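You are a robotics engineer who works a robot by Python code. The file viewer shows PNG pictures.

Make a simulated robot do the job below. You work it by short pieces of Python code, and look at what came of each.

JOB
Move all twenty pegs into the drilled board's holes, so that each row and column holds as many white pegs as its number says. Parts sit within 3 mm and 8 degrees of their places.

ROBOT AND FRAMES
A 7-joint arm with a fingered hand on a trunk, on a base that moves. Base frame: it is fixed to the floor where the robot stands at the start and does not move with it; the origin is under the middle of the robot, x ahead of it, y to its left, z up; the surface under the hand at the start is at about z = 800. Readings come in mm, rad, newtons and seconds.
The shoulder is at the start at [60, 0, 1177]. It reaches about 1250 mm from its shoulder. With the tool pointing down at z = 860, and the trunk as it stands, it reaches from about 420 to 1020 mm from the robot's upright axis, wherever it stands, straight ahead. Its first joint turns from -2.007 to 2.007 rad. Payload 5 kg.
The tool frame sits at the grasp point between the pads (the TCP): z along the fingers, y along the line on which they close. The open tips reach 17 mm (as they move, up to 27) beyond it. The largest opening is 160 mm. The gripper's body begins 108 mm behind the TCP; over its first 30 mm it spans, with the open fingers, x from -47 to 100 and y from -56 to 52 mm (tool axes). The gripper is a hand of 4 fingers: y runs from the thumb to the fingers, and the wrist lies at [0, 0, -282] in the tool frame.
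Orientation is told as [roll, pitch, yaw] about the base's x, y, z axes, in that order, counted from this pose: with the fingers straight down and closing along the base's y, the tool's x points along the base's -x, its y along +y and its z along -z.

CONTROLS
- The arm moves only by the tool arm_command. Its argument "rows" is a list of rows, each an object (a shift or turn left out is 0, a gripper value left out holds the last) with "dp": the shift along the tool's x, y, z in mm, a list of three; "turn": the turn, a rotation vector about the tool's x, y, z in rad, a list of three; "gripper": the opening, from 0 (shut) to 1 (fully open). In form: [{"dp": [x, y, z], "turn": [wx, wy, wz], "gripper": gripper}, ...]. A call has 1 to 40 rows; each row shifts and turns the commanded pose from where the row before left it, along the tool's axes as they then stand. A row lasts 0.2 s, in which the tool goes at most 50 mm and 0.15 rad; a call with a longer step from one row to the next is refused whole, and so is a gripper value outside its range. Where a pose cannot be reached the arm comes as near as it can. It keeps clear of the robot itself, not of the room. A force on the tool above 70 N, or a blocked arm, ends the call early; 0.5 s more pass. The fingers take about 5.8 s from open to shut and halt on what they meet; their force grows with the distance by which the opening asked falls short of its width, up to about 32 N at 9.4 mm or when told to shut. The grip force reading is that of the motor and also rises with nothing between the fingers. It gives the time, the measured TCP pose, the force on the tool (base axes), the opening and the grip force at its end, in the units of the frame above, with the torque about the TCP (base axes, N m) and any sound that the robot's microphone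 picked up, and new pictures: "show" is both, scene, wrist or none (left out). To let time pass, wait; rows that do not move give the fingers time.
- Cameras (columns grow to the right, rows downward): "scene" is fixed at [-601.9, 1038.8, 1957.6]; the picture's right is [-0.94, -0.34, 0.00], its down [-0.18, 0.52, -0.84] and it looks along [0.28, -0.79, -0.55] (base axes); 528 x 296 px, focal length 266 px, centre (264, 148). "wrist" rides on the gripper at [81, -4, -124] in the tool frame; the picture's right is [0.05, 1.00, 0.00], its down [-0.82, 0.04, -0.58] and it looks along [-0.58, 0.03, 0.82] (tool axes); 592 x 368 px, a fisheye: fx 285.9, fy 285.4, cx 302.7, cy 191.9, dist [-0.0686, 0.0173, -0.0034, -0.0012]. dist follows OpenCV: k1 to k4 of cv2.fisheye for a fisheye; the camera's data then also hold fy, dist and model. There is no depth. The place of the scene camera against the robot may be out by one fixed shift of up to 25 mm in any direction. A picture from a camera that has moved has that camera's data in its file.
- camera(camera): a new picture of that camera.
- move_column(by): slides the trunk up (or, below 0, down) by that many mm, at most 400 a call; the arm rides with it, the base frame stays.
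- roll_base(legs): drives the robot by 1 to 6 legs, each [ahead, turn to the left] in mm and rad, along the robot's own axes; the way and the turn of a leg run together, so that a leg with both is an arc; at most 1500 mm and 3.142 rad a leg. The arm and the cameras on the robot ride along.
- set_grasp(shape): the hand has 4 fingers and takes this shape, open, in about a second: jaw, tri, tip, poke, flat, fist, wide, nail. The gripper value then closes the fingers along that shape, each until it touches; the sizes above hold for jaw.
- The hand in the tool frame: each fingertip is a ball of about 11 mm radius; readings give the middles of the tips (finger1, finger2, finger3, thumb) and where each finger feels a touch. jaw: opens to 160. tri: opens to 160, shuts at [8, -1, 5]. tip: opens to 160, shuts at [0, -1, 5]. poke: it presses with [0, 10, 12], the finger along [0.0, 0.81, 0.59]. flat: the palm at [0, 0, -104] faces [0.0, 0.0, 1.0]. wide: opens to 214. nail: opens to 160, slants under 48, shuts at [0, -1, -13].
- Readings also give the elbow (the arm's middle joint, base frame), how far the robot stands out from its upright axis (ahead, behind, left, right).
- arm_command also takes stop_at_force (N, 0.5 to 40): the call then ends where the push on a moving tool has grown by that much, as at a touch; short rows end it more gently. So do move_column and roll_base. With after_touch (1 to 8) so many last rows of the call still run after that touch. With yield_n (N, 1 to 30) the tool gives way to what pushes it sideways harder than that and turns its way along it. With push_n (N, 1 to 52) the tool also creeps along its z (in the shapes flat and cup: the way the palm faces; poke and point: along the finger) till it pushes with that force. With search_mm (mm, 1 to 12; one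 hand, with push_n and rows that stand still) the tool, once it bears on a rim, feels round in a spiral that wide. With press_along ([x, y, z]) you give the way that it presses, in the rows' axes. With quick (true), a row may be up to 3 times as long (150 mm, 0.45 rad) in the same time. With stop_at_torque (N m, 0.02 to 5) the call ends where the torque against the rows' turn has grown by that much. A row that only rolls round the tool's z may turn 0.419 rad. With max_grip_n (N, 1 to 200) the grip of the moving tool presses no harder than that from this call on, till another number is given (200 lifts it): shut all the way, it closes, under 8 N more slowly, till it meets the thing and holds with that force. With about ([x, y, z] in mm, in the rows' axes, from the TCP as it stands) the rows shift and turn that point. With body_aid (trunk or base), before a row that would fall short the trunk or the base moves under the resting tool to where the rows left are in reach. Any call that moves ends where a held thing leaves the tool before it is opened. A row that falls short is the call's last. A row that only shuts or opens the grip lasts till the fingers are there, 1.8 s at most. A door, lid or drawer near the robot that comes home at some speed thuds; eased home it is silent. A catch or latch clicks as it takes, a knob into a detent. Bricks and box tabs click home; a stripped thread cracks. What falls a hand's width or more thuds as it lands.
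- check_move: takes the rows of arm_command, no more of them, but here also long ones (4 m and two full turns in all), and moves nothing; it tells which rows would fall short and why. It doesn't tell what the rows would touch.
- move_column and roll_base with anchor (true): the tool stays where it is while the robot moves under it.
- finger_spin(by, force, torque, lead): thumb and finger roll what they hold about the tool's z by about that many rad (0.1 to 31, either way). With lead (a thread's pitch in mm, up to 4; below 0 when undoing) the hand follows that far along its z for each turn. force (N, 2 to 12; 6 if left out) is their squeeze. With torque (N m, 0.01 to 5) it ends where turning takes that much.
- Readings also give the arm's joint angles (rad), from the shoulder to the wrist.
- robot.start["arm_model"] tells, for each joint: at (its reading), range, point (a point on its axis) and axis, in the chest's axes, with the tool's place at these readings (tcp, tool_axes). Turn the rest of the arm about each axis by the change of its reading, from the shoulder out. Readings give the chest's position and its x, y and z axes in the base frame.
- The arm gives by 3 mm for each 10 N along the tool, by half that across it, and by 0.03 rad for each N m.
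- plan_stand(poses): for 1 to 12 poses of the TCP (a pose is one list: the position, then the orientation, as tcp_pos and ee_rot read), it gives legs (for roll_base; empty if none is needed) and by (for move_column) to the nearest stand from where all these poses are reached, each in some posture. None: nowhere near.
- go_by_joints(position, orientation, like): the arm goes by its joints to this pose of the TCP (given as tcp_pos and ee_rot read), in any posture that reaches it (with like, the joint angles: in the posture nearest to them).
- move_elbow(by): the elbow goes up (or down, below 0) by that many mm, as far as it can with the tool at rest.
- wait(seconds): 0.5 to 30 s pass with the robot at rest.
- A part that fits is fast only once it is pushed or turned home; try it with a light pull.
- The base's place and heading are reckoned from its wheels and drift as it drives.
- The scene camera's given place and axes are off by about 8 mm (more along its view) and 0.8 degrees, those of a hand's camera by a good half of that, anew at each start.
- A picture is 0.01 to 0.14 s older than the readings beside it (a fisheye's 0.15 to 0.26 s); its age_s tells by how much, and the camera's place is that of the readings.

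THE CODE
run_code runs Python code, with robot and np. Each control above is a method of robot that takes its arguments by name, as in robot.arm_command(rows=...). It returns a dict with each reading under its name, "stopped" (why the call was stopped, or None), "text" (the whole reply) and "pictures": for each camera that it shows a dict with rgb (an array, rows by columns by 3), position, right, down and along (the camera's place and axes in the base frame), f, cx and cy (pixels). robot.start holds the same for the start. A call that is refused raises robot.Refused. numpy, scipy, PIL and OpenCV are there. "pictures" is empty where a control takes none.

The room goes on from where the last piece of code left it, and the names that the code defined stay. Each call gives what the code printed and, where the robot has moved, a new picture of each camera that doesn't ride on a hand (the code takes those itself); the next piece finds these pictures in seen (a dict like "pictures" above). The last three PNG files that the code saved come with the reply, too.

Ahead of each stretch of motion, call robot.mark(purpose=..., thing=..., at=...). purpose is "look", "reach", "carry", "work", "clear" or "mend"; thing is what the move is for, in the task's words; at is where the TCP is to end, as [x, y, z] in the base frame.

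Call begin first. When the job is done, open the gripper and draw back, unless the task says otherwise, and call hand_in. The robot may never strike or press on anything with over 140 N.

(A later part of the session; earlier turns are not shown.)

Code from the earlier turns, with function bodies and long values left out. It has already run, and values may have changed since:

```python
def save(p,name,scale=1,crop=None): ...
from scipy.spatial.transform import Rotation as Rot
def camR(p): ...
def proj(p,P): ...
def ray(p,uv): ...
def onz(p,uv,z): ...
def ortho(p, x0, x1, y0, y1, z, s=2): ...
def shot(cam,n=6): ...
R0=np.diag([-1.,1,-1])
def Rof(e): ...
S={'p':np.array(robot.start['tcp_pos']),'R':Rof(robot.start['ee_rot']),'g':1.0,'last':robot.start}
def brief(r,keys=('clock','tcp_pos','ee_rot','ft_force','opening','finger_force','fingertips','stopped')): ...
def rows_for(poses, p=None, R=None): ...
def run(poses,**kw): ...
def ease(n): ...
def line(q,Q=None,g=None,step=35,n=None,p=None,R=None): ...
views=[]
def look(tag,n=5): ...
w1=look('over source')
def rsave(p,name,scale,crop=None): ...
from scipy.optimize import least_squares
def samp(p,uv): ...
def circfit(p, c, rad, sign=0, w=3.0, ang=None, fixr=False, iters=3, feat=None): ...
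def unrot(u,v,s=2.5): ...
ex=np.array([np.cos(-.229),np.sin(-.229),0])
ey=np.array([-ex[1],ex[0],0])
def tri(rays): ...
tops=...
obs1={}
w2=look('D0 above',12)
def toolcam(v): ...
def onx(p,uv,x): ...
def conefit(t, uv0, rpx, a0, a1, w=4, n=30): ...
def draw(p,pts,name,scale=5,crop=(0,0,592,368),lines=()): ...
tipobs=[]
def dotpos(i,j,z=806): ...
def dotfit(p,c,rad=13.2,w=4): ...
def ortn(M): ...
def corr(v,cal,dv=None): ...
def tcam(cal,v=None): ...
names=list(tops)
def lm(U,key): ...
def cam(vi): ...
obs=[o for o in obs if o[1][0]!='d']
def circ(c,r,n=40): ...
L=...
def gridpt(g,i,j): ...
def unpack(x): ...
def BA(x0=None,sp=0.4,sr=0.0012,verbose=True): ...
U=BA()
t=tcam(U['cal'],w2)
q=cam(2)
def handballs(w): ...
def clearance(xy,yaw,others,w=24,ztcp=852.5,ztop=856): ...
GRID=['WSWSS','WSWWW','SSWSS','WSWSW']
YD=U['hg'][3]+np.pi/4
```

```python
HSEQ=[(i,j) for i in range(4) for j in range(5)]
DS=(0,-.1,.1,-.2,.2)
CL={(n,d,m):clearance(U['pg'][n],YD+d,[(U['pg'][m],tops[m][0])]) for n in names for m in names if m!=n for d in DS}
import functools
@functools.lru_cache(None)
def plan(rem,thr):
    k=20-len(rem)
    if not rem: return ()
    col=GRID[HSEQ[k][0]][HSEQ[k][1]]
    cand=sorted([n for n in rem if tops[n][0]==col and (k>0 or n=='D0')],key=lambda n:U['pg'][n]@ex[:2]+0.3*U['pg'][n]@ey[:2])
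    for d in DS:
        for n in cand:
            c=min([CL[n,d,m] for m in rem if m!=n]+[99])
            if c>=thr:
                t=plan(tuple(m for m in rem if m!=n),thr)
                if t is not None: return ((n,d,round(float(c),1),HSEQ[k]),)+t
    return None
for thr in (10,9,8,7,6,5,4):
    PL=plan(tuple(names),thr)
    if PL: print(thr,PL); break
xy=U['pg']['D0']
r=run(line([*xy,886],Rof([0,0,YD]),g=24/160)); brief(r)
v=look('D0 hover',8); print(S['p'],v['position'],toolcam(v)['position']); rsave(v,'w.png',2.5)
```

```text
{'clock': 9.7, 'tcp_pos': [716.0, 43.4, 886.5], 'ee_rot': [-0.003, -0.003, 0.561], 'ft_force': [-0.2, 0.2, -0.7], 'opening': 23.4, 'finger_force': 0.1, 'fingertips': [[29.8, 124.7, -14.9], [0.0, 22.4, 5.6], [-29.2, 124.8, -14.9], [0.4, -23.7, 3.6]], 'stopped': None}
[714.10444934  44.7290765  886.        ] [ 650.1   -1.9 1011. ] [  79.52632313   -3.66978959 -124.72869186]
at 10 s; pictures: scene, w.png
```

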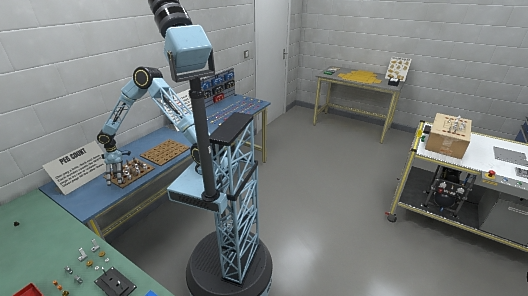

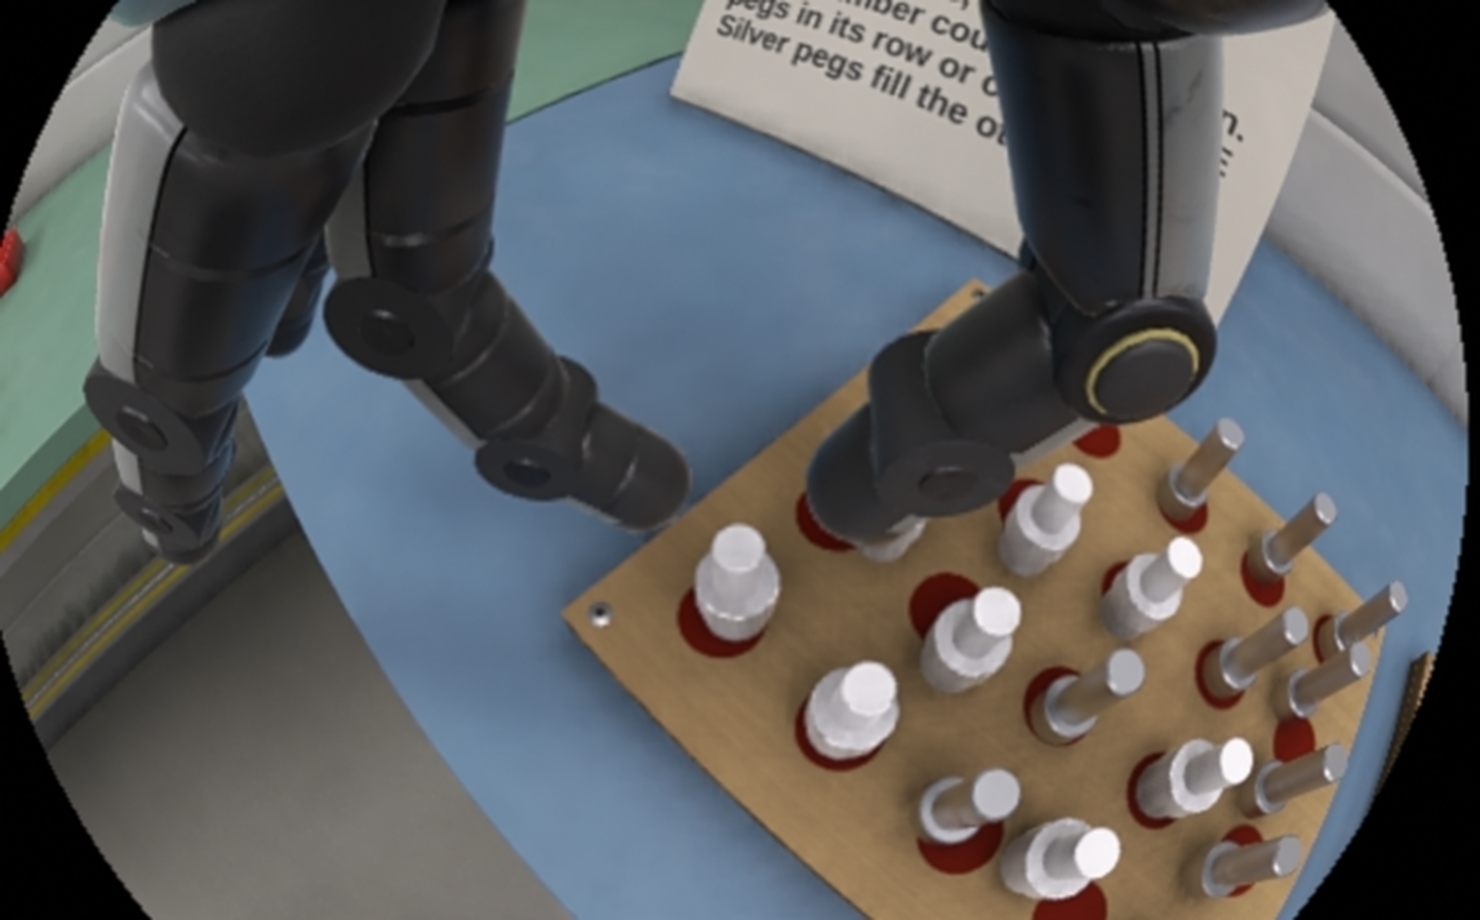

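```python
def addview(vi,pegs,dots=True,holes=(),show=False):
    global obs
    obs=[o for o in obs if o[0]!=vi]; q=cam(vi)
    def inside(P):
        u=proj(q,P); return 12<u[1]<356 and np.hypot(u[0]-302,u[1]-190)<270
    for n in pegs:
        P=lm(U,('p',n))
        if not inside(P): continue
        f=circfit(q,P,6.1,-1,w=3)
        if f and f['inl']>0.7 and 5.4<f['r']<6.7 and np.linalg.norm(f['c']-P)<4:
            obs.append((vi,('p',n),f['uv']))
            if show: print(n,(f['c']-P).round(1),round(f['r'],2),round(f['inl'],2))
    if dots:
        for i in range(4):
            for j in range(5):
                P=gridpt(U['dg'],i,j)
                if not inside(P): continue
                f=dotfit(q,P,13,w=3.5)
                if f and 12.3<f['r']<13.6:
                    obs.append((vi,('d',i,j),f['uv']))
                    if show: print('d',i,j,(f['c']-P).round(1),round(f['r'],2),f['n'])
    for k in holes:
        P=gridpt(U['hg'],*k)
        if not inside(P): continue
        f=circfit(q,P,9.9,+1,w=3.5)
        if f and f['inl']>0.7 and 9.2<f['r']<10.6 and np.linalg.norm(f['c']-P)<4:
            obs.append((vi,('h',)+k,f['uv']))
            if show: print('h',k,(f['c']-P).round(1),round(f['r'],2),round(f['inl'],2))
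addview(3,names,show=True)
for vi,fi,uv,rp,a0,a1 in [(3,1,(645,484),18.5,-55,110),(3,3,(858,489),20,70,215)]:
    c,al,E,sd=conefit(toolcam(views[vi]),unrot(*uv),rp,a0,a1,w=3); tipobs.append((vi,fi,c)); print(c,al*150,sd,onx(tcam(U['cal']),c,0))
U=BA(U['x'],sp=0.8,sr=0.0015)
def truepose(vi):
    q=cam(vi); t=tcam(U['cal']); R=camR(q).T@camR(t); return q['position']-R@t['position'],R
for vi in U['vs']:
    p,R=truepose(vi); print(vi,p.round(1),views[vi]['tcp'],Rot.from_matrix(R@R0).as_euler('xyz').round(4),views[vi]['rot'])
print(U['pg']['D0'])
```

```text
B1 [2.4 2.8 0. ] 6.31 0.98
C1 [2.7 1.2 0. ] 6.4 1.0
D0 [1. 0. 0.] 6.33 0.98
D1 [2.6 0.2 0. ] 6.3 0.94
[336.16832604 175.52093656] 10.561596360382111 1.3723609211101795 [ 0.         22.68481228  5.40296403]
[246.66166729 172.23502227] 12.027686337407895 0.4801711932831497 [  0.         -24.06731937   5.05895683]
rms px 0.0989916995403391 tips [ 0.6 -0.3 -0.7  0.7 -0.  -0.8 -0.   0.1 -0.7 -0.4 -0.   1. ]
cal [ 4.3465  0.1791  5.2619  0.004  -0.0055 -0.0022] [0.4049 0.3747 0.8881 0.0017 0.0018 0.0022]
tool cam [  78.03    0.5  -119.81]
hg [ 794.178 -313.362  811.352   -0.227   47.062   47.087] [1.176 0.919 1.243 0.003 0.135 0.125]
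dg [858.097  13.447 810.714  -0.226  50.037  48.079] [1.302 0.774 1.333 0.003 0.211 0.182]
{'W': np.float64(852.7068547790369), 'S': np.float64(854.9566204060815)}
[[ 0.1379  0.0562 -0.092  -0.0001  0.     -0.0005]
 [ 0.395  -0.8165  0.7782  0.0001  0.001  -0.0003]
 [ 0.7055  0.4027 -1.8972  0.0004 -0.0007 -0.0028]
 [-1.7044  0.2851  0.6665 -0.0008 -0.0007  0.0189]]
0 [ 489.6 -376.3 1054.4] [ 489.7 -375.4 1054.8] [-0.0003  0.0021  0.0012] [0.    0.003 0.002]
1 [690.2 -71.  976.4] [690.7 -70.5 975.3] [-0.0013  0.0004 -0.2275] [-0.002  0.    -0.229]
2 [707.5  36.8 912.3] [706.8  36.4 912.8] [-0.0007  0.     -0.2261] [ 0.     0.    -0.229]
3 [715.7  43.5 887.6] [716.   43.4 886.5] [-0.0021  0.0002  0.5436] [-0.003 -0.003  0.561]
[715.3775398   44.83967102]
at 10 s; pictures: none, as the robot has not moved
```

```python
SR=np.array([.002,.002,.009])
U=BA(U['x'],sp=0.8,sr=SR,verbose=False)
addview(3,names,show=True)
U=BA(U['x'],sp=0.8,sr=SR)
for vi in U['vs']:
    p,R=truepose(vi); print(vi,p.round(1),views[vi]['tcp'],Rot.from_matrix(R@R0).as_euler('xyz').round(4),views[vi]['rot'])
print(U['pg']['D0'])
q=cam(3); L=[]
for n in names:
    t=tops[n][0]; xy=U['pg'][n]; zb=U['dg'][2]
    L+=[proj(q,circ(np.r_[xy,U['zt'][t]],6)),proj(q,circ(np.r_[xy,zb],9))]
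    L+=[(proj(q,circ(np.r_[xy,zb+(24 if t=='W' else 10)],11 if t=='W' else 9)),(255,0,255))]
draw(q,[],'a.png',9,(310,200,510,368),L);
```

```text
B1 [-0.   0.1  0. ] 6.4 0.98
B2 [0.1 0.2 0. ] 6.5 1.0
C1 [ 0. -0.  0.] 6.48 1.0
C2 [0.6 0.4 0. ] 5.69 0.83
C3 [0.3 0.3 0. ] 6.47 1.0
D0 [-0.  -0.1  0. ] 6.41 0.96
D1 [0.1 0.  0. ] 6.39 0.96
D2 [0.4 0.  0. ] 5.74 0.96
D3 [0.1 0.2 0. ] 6.37 1.0
d 0 3 [0.2 0.5 0. ] 12.98 36
d 1 3 [0.2 0.4 0. ] 12.99 36
d 1 4 [0.1 0.6 0. ] 12.79 30
d 2 1 [0.1 0.1 0. ] 13.05 31
d 2 3 [0.2 0.2 0. ] 13.01 32
rms px 0.08572177420536674 tips [ 0.6 -0.4 -0.8  0.7  0.2 -1.  -0.1  0.2 -0.7 -0.5 -0.1  1. ]
cal [ 4.5334  0.294   5.47    0.0033 -0.0044 -0.0027] [0.4816 0.3804 0.8949 0.0018 0.0025 0.0033]
tool cam [  77.83    0.7  -119.71]
hg [ 793.976 -313.288  811.394   -0.227   47.016   47.058] [1.291 1.069 1.283 0.003 0.152 0.135]
dg [857.98   13.178 810.602  -0.226  49.985  48.036] [1.336 0.91  1.346 0.003 0.217 0.191]
{'W': np.float64(852.6440205968476), 'S': np.float64(854.783817783711)}
[[ 0.158   0.0175 -0.0516 -0.0006  0.0002 -0.0016]
 [ 0.4178 -0.9802  0.6435 -0.0001  0.0012 -0.0009]
 [ 0.7056  0.1324 -2.0519  0.0002 -0.0004 -0.0034]
 [-1.8391  0.7599  0.801  -0.0005 -0.0007  0.0276]]
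0 [ 489.6 -376.2 1054.5] [ 489.7 -375.4 1054.8] [0.0001 0.0019 0.0023] [0.    0.003 0.002]
1 [690.3 -71.1 976.3] [690.7 -70.5 975.3] [-0.0011  0.0003 -0.2268] [-0.002  0.    -0.229]
2 [707.6  36.6 912.2] [706.8  36.4 912.8] [-0.0005 -0.0002 -0.2255] [ 0.     0.    -0.229]
3 [715.9  43.3 887.8] [716.   43.4 886.5] [-0.0025  0.0003  0.5349] [-0.003 -0.003  0.561]
[715.52211083  44.64980807]
at 10 s; pictures: a.png
```

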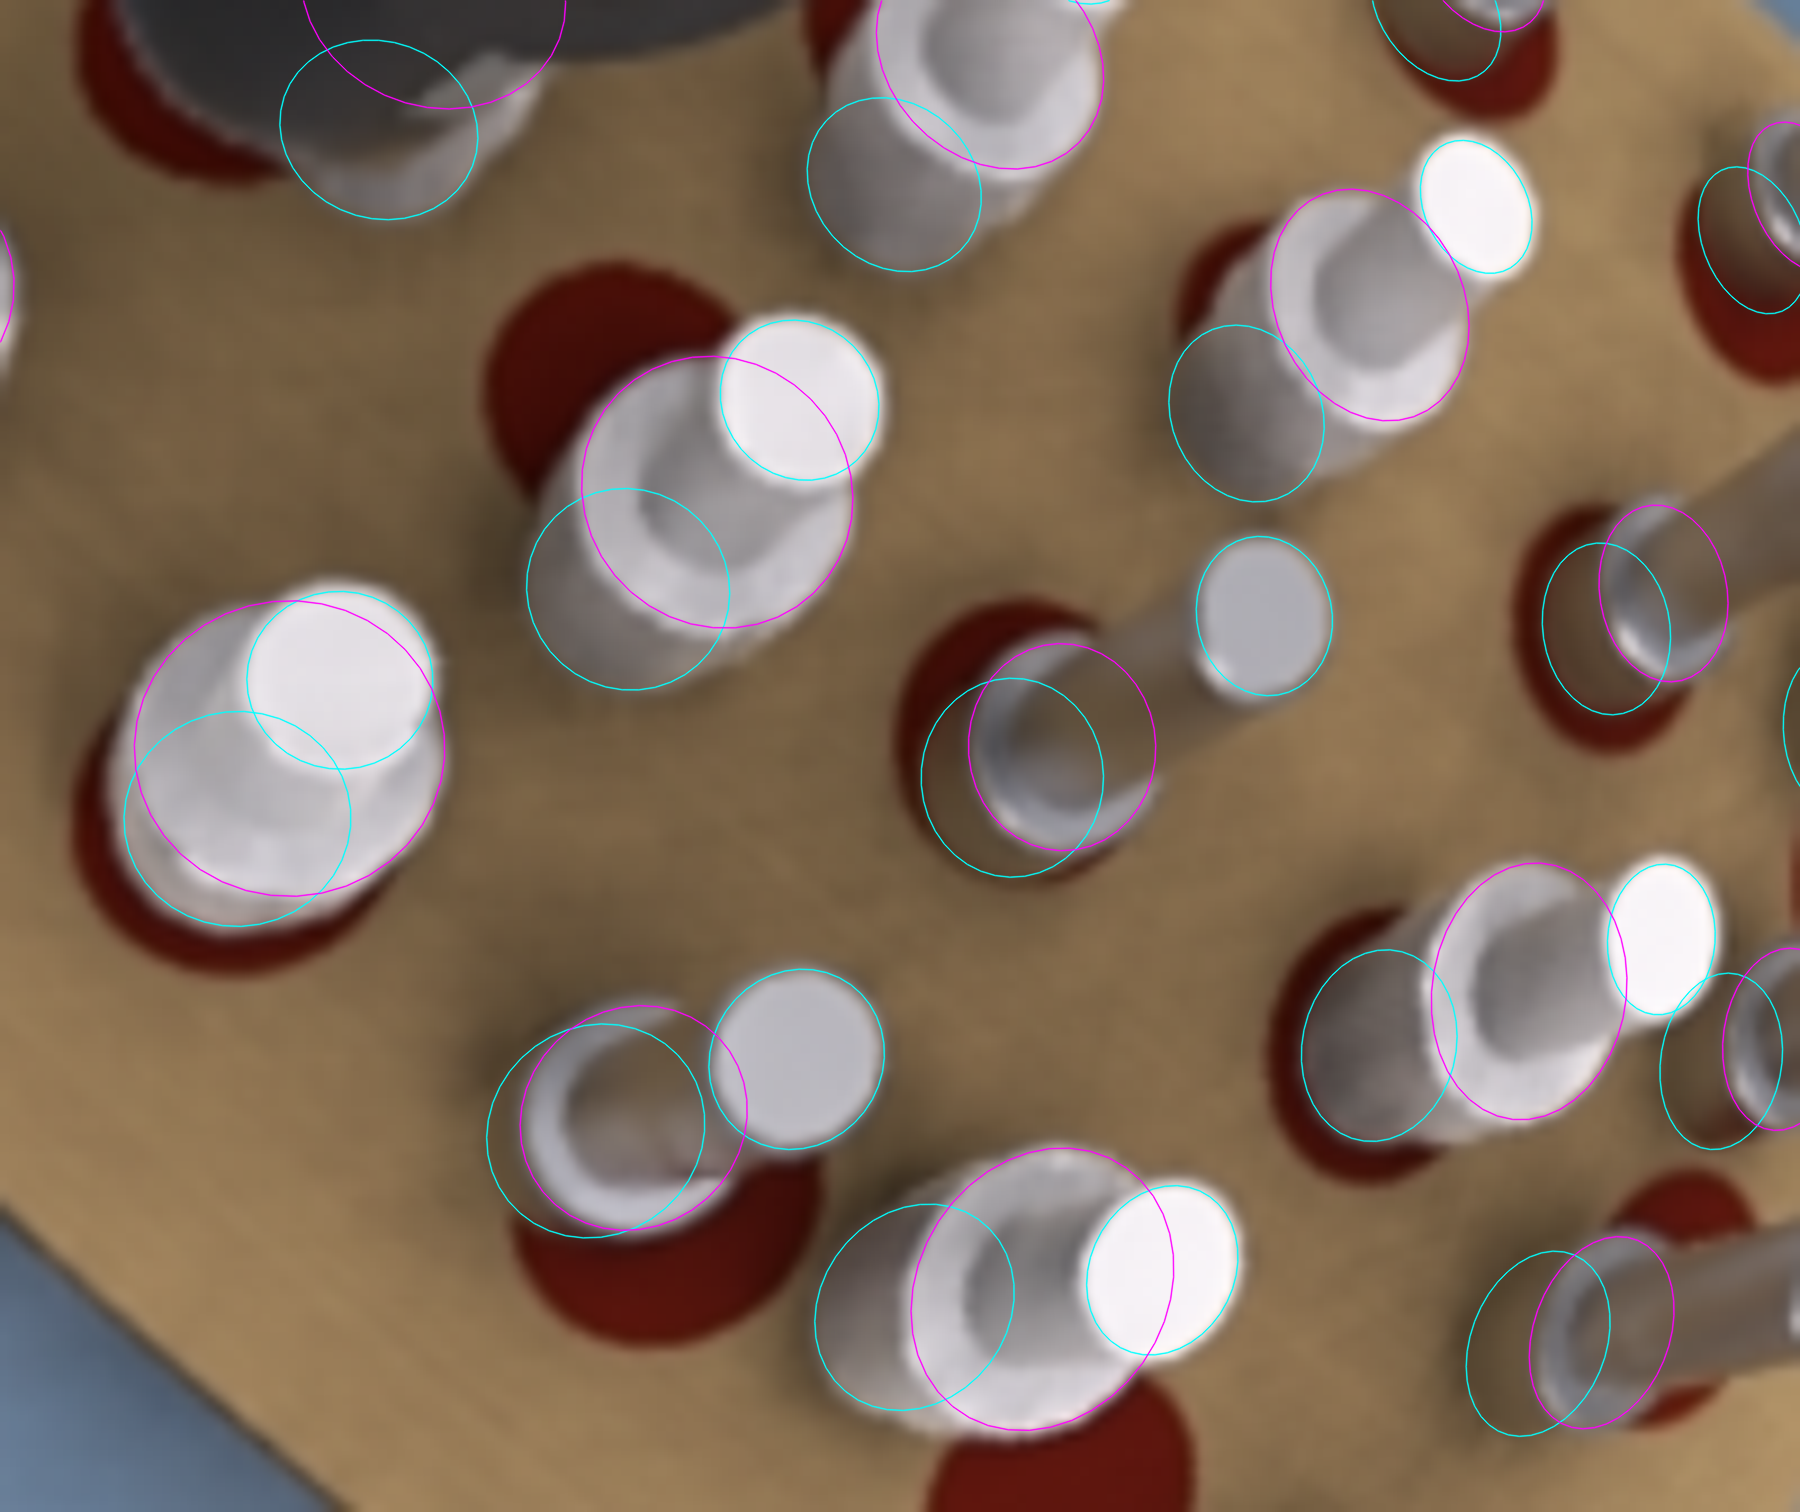

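```python
def handballs(w):
    B=[]
    for a,b,r in [((0,w/2+10.6,5.6),(0,w/2+27,-18),11),((0,-w/2-12,3.6),(0,-w/2-22,-22),12.3),((30,124.7,-14.9),(30,122,-45),11),((-30,124.7,-14.9),(-30,122,-45),11)]:
        for s in np.linspace(0,1,8): B.append([*(np.array(a)*(1-s)+np.array(b)*s),r+2*s])
    return np.array(B)
ZT={'W':852.7,'S':854.7}; ZG={'W':849.3,'S':850.8}
def clearance(xy,yaw,others,w=23,ztcp=849.3):
    B=handballs(w); P=B[:,:3]@Rof([0,0,yaw]).T+np.r_[xy,ztcp]; m=99
    for (c,tp) in others:
        d=np.hypot(*(P[:,:2]-c).T)
        for rad,zt in [(6,ZT[tp])]+([(11.5,ZT[tp]-18)] if tp=='W' else []):
            m=min(m,(np.hypot(np.maximum(d-rad,0),np.maximum(P[:,2]-zt,0))-B[:,3]).min())
    return m
DS=(0,-.15,.15,-.3,.3,-.45,.45)
CL={(n,d,m):clearance(U['pg'][n],YD+d,[(U['pg'][m],tops[m][0])],ztcp=ZG[tops[n][0]]) for n in names for m in names if m!=n for d in DS}
@functools.lru_cache(None)
def plan(rem,thr,nd):
    k=20-len(rem)
    if not rem: return ()
    cand=sorted([n for n in rem if (k>0 or n=='D0')],key=lambda n:U['pg'][n]@ex[:2]-0.2*U['pg'][n]@ey[:2])
    for d in DS[:nd]:
        for n in cand:
            c=min([CL[n,d,m] for m in rem if m!=n]+[99])
            if c>=thr:
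                t=plan(tuple(m for m in rem if m!=n),thr,nd)
                return None if t is None else ((n,tops[n][0],d,round(float(c),1)),)+t
    return None
for nd in (1,3,5,7):
    for thr in (10,9,8,7,6,5,4,3,2):
        PL=plan(tuple(names),thr,nd)
        if PL: print(nd,thr,PL); break
```

```text
3 3 (('D0', 'W', 0, 12.3), ('D4', 'W', 0, 5.4), ('C0', 'W', 0, 3.4), ('B1', 'W', 0, 7.2), ('B2', 'W', 0, 10.7), ('A1', 'S', 0, 13.5), ('A2', 'S', 0, 6.5), ('D1', 'W', -0.15, 4.4), ('C4', 'S', -0.15, 6.8), ('B0', 'S', -0.15, 4.7), ('A0', 'W', 0, 74.9), ('D2', 'S', 0.15, 4.2), ('D3', 'W', 0, 6.0), ('C1', 'W', 0.15, 5.9), ('C2', 'S', 0, 12.7), ('A3', 'S', -0.15, 5.9), ('C3', 'W', 0.15, 3.1), ('B5', 'S', 0, 11.5), ('B4', 'S', 0.15, 3.5), ('B3', 'S', 0, 99.0))
5 5 (('D0', 'W', 0, 12.3), ('D4', 'W', 0, 5.4), ('B2', 'W', 0, 7.9), ('A1', 'S', 0, 7.6), ('A2', 'S', 0, 6.5), ('C4', 'S', -0.15, 6.6), ('C0', 'W', 0.15, 5.2), ('B1', 'W', 0, 17.2), ('C2', 'S', 0.15, 5.2), ('A3', 'S', -0.15, 5.9), ('C1', 'W', -0.3, 7.6), ('D1', 'W', 0, 9.0), ('B0', 'S', -0.3, 8.4), ('A0', 'W', 0, 93.8), ('D2', 'S', 0.3, 7.1), ('D3', 'W', 0, 6.0), ('C3', 'W', 0.3, 6.8), ('B5', 'S', 0, 11.5), ('B3', 'S', 0.3, 6.6), ('B4', 'S', 0, 99.0))
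7 5 (('D0', 'W', 0, 12.3), ('D4', 'W', 0, 5.4), ('B2', 'W', 0, 7.9), ('A1', 'S', 0, 7.6), ('A2', 'S', 0, 6.5), ('C4', 'S', -0.15, 6.6), ('C0', 'W', 0.15, 5.2), ('B1', 'W', 0, 17.2), ('C2', 'S', 0.15, 5.2), ('A3', 'S', -0.15, 5.9), ('C1', 'W', -0.3, 7.6), ('D1', 'W', 0, 9.0), ('B0', 'S', -0.3, 8.4), ('A0', 'W', 0, 93.8), ('D2', 'S', 0.3, 7.1), ('D3', 'W', 0, 6.0), ('C3', 'W', 0.3, 6.8), ('B5', 'S', 0, 11.5), ('B3', 'S', 0.3, 6.6), ('B4', 'S', 0, 99.0))
at 10 s; pictures: none, as the robot has not moved
```

```python
DS=np.round(np.arange(-.8,.81,.1),1)
CA=np.array([[[clearance(U['pg'][n],YD+d,[(U['pg'][m],tops[m][0])],ztcp=ZG[tops[n][0]]) if m!=n else 99 for m in names] for d in DS] for n in names])
beam={frozenset(range(20)):(0,())}
for k in range(20):
    nb={}
    for rem,(cost,seq) in beam.items():
        idx=list(rem)
        for a in (idx if k else [names.index('D0')]):
            c=CA[a][:,idx].min(1); cc=np.maximum(0,11-c)**2/4+np.abs(DS)*2; b=cc.argmin()
            tot=cost+cc[b]+(0.002*np.linalg.norm(U['pg'][names[a]]-U['pg'][seq[-1][0]]) if seq else 0); key=rem-{a}
            if key not in nb or nb[key][0]>tot: nb[key]=(tot,seq+((names[a],tops[names[a]][0],float(DS[b]),round(float(c[b]),1)),))
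    beam=dict(sorted(nb.items(),key=lambda kv:kv[1][0])[:1500])
cost,PL=list(beam.values())[0]; print(cost); 
for p in PL: print(p)
```

```text
17.09561385080306
('D0', 'W', -0.0, 12.3)
('D3', 'W', 0.7, 8.2)
('D2', 'S', -0.0, 9.1)
('D1', 'W', -0.5, 11.2)
('C1', 'W', 0.3, 10.1)
('C2', 'S', -0.0, 12.2)
('B1', 'W', 0.5, 12.8)
('A0', 'W', -0.4, 11.2)
('B0', 'S', -0.0, 16.2)
('C0', 'W', -0.0, 41.9)
('A1', 'S', -0.0, 13.7)
('A2', 'S', -0.0, 19.7)
('A3', 'S', -0.3, 10.5)
('C3', 'W', 0.3, 6.8)
('C4', 'S', -0.3, 10.7)
('D4', 'W', -0.0, 34.6)
('B5', 'S', -0.0, 11.5)
('B4', 'S', 0.4, 10.6)
('B3', 'S', -0.0, 11.3)
('B2', 'W', -0.0, 99.0)
at 10 s; pictures: none, as the robot has not moved
```

```python
p,R=truepose(3); tg=np.r_[U['pg']['D0'],ZG['W']]
robot.mark(purpose='reach',thing='white peg',at=[float(a) for a in tg])
r=run(line(S['p']+tg-p,n=4)); brief(r)
v=look('D0 down',6); q=cam(4); t=tcam(U['cal'],v)
L=[proj(t,circ([0,0,-3.4],6)),proj(t,circ([0,0,38.6],9)),proj(t,circ([0,0,15],11))]
draw(v,[],'a.png',8,(210,140,390,260),L);
```

```text
{'clock': 10.9, 'tcp_pos': [715.0, 45.0, 848.6], 'ee_rot': [-0.004, -0.003, 0.558], 'ft_force': [-0.7, 0.8, 0.1], 'opening': 23.4, 'finger_force': 0.0, 'fingertips': [[29.8, 124.7, -14.9], [0.0, 22.4, 5.6], [-29.2, 124.8, -14.9], [0.4, -23.7, 3.6]], 'stopped': None}
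at 11 s; pictures: scene, a.png
```

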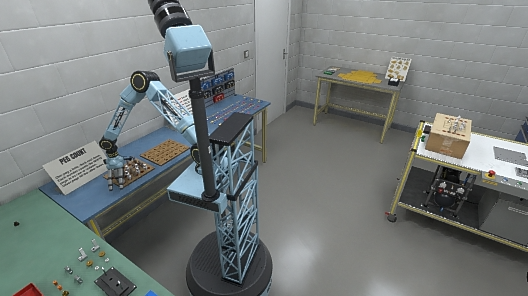

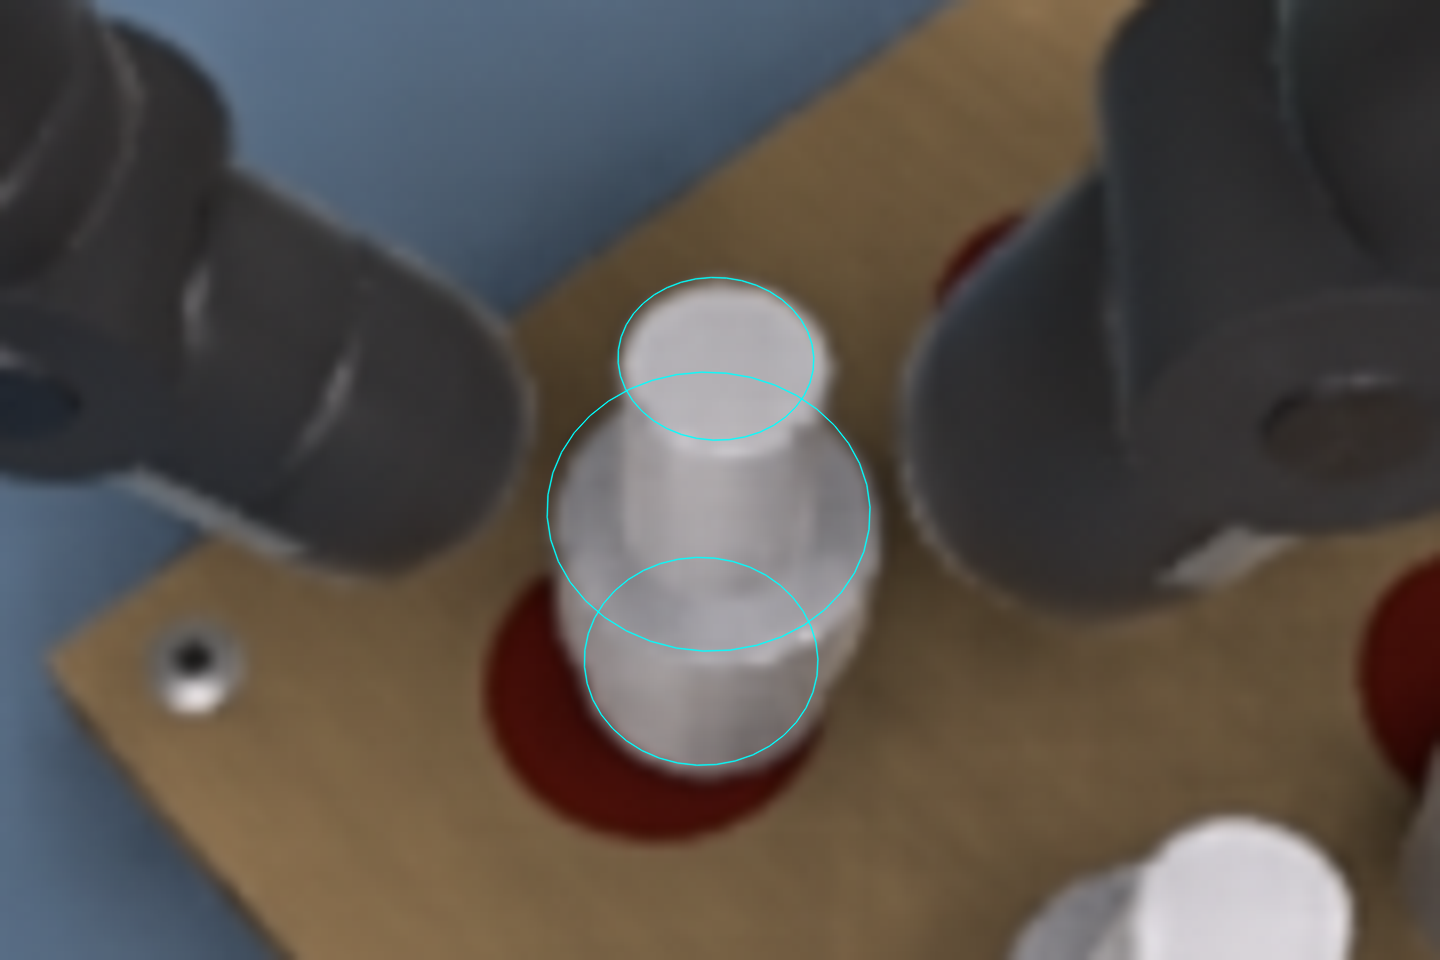

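```python
addview(4,names); U=BA(U['x'],sp=0.8,sr=SR); p,R=truepose(4); print(p,R.T@(lm(U,('p','D0'))-p),[o[1] for o in obs if o[0]==4])
r=run([(S['p'],S['R'],0.0)],max_grip_n=10); print(r['text'])
v=look('D0 shut',6); t=tcam(U['cal'],v)
draw(v,[],'a.png',8,(210,140,390,260),L);
```

```text
rms px 0.08515193990935652 tips [ 0.5 -0.3 -0.8  0.7  0.1 -1.  -0.1  0.3 -0.8 -0.5 -0.1  1. ]
cal [ 4.672   0.2818  5.3573  0.0033 -0.0038 -0.0032] [0.4431 0.3756 0.8765 0.0017 0.0023 0.003 ]
tool cam [  77.91    0.83 -119.79]
hg [ 794.581 -313.695  810.368   -0.227   47.127   47.168] [1.264 1.046 1.241 0.003 0.147 0.131]
dg [859.144  13.499 809.302  -0.227  50.155  48.196] [1.23  0.857 1.295 0.003 0.213 0.188]
{'W': np.float64(851.4125513571566), 'S': np.float64(853.6652378211948)}
[[ 0.0202 -0.165  -0.1735 -0.0003 -0.0001 -0.0015]
 [ 0.7289 -0.9453  0.181  -0.0004  0.0015 -0.0013]
 [ 1.1388  0.6159 -2.7431  0.0003 -0.0001 -0.0037]
 [-1.2681  1.0918  0.061  -0.0007 -0.0006  0.0273]
 [-0.6694 -0.5248  2.3016  0.0001 -0.0004 -0.0016]]
[715.63378322  45.42565347 849.79625425] [-0.34636738 -0.56860112 -1.61427313] [('p', 'B2'), ('p', 'C1'), ('p', 'C2'), ('p', 'D0'), ('p', 'D1'), ('p', 'D2'), ('p', 'D3'), ('d', 0, 3), ('d', 1, 3)]
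clock: 12.3
tcp_pos: [714.2, 45.3, 849.9]
ee_rot: [-0.004, -0.001, 0.56]
ft_force: [-0.6, 0.8, 1.6]
mean force: [-0.27, 0.06, 1.11]
moment: [-0.03, 0.05, 0.01]
opening: 7.8
finger_force: 8.0
shape: tip
fingertips: [[30.3, 115.9, -7.3], [0.3, 13.1, 6.4], [-29.8, 115.9, -7.8], [-0.4, -17.5, 4.3]]
touch: [-, [1.2, 8.9, 10.4], -, [0.8, -8.3, 7.8]]
joint angles: [0.262, 0.829, 0.44, 1.824, -0.578, 0.614, -1.595]
elbow: [444.7, -85.0, 1485.3]
joints allow a turn about the tool's z of: [5.934, -1.745]
trunk travel left (down, up): [-532.0, 458.0]
robot x, y, heading: [1.1, -0.3, 0.0]
stands out: [782.0, 310.0, 350.0, 350.0]
chest position: [-0.8, 0.4, 1176.3]
chest axes: [[1.0, 0.0, 0.0001], [0.0, 1.0, -0.0001], [-0.0001, 0.0001, 1.0]]
at 12 s; pictures: scene, a.png
```

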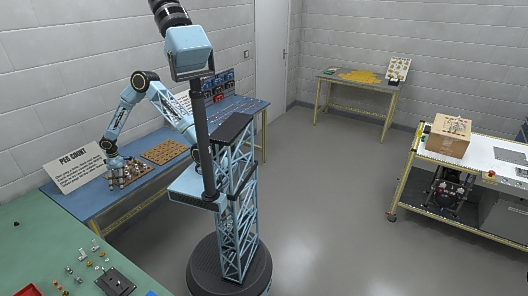

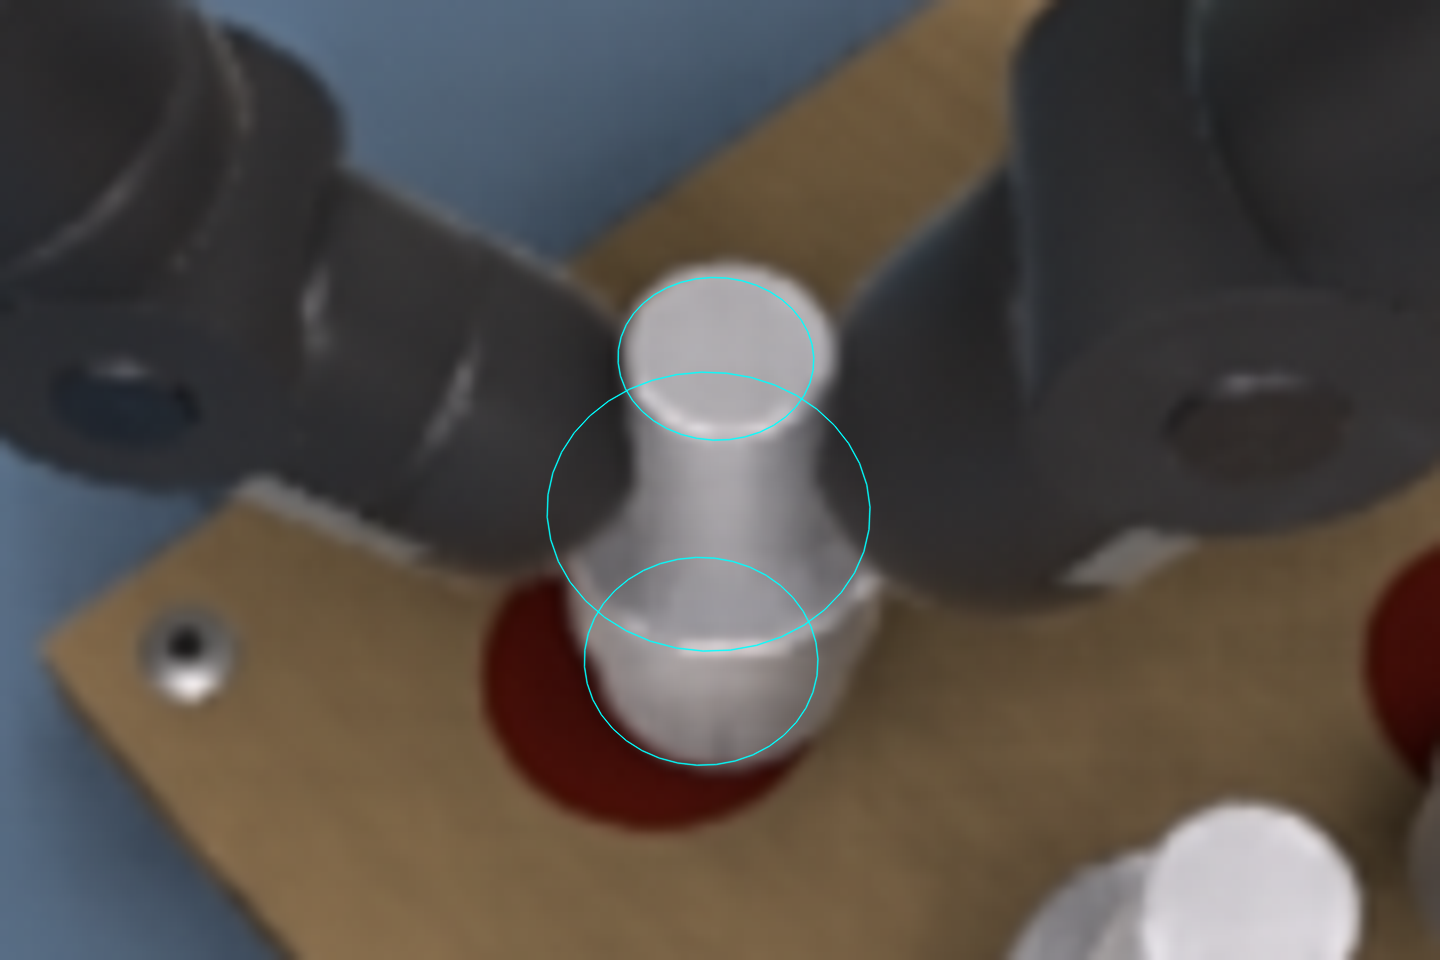

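```python
def bez(a,b,c,n=30):
    t=np.linspace(0,1,n)[:,None]; return (1-t)**2*a+2*t*(1-t)*b+t**2*c
def arc(q,zclear,ztop,Q=None,g=None,vmax=46,acc=14,still=2,zturn=None):
    # straight up to zclear, round over at ztop, and glide down to q
    p=S['p']; R=S['R']; q=np.array(q,float); Q=R if Q is None else Q
    d=np.r_[q[:2]-p[:2],0]; D=np.linalg.norm(d); u=d/D
    a=np.r_[p[:2],zclear]; b=np.r_[p[:2],ztop]; c=b+u*min(55,D*.4)
    P=np.vstack([p,bez(a,b,c),bez(c,np.r_[q[:2],ztop]-u*min(25,D*.2),q,60)[1:]])
    s=np.r_[0,np.cumsum(np.linalg.norm(np.diff(P,axis=0),axis=1))]; n=2
    while True:
        k=np.arange(n); st=np.minimum(vmax,np.minimum((k+.7)*acc,(n-k-.4)*acc))
        if st.sum()>=s[-1]: break
        n+=1
    ss=np.cumsum(st)*s[-1]/st.sum(); rv=Rot.from_matrix(R.T@Q).as_rotvec()
    k0=int((ss<s[1]).sum()); fr=np.clip((np.arange(n)+1-k0)/(n-k0),0,1)
    out=[(np.array([np.interp(x,s,P[:,i]) for i in range(3)]),R@Rot.from_rotvec(rv*f).as_matrix(),g) for x,f in zip(ss,fr)]
    return out+[out[-1]]*still
h=gridpt(U['hg'],0,0)
robot.mark(purpose='carry',thing='white peg',at=[float(h[0]),float(h[1]),840.])
off=np.array(S['last']['tcp_pos'])-S['p']; print('off',off)
ps=arc(np.r_[h[:2],898]-off,890,918); print(np.array([p[0] for p in ps]).round(0))
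r=run(ps); brief(r); print(S['p'])
v=look('h00 hover',6); print(v['position'],toolcam(v)['position'])
q=cam(6); L2=L+[(proj(q,circ(gridpt(U['hg'],i,j),10)),(0,255,0)) for i in range(4) for j in range(5)]
draw(v,[],'a.png',8,(210,140,390,270),L2); rsave(v,'w.png',2.5)
```

```text
off [ 0.45154815 -0.76496222  2.36430924]
[[ 714.   46.  857.]
 [ 714.   46.  879.]
 [ 716.   35.  910.]
 [ 725.   -5.  918.]
 [ 735.  -47.  918.]
 [ 744.  -88.  917.]
 [ 753. -130.  917.]
 [ 762. -171.  915.]
 [ 772. -213.  913.]
 [ 781. -254.  910.]
 [ 788. -287.  905.]
 [ 793. -306.  900.]
 [ 794. -313.  896.]
 [ 794. -313.  896.]
 [ 794. -313.  896.]]
{'clock': 15.4, 'tcp_pos': [794.0, -315.7, 897.8], 'ee_rot': [-0.003, -0.001, 0.56], 'ft_force': [0.8, -0.4, -0.9], 'opening': 7.4, 'finger_force': 10.2, 'fingertips': [[30.2, 95.2, 5.0], [0.3, 13.1, 6.4], [-29.5, 95.1, 4.1], [-0.4, -17.5, 4.3]], 'stopped': None}
[ 794.12983738 -312.93050317  895.63569076]
[ 727.9 -362.2 1021.8] [  80.57968071   -4.65817706 -124.0672255 ]
at 15 s; pictures: scene, a.png, w.png
```

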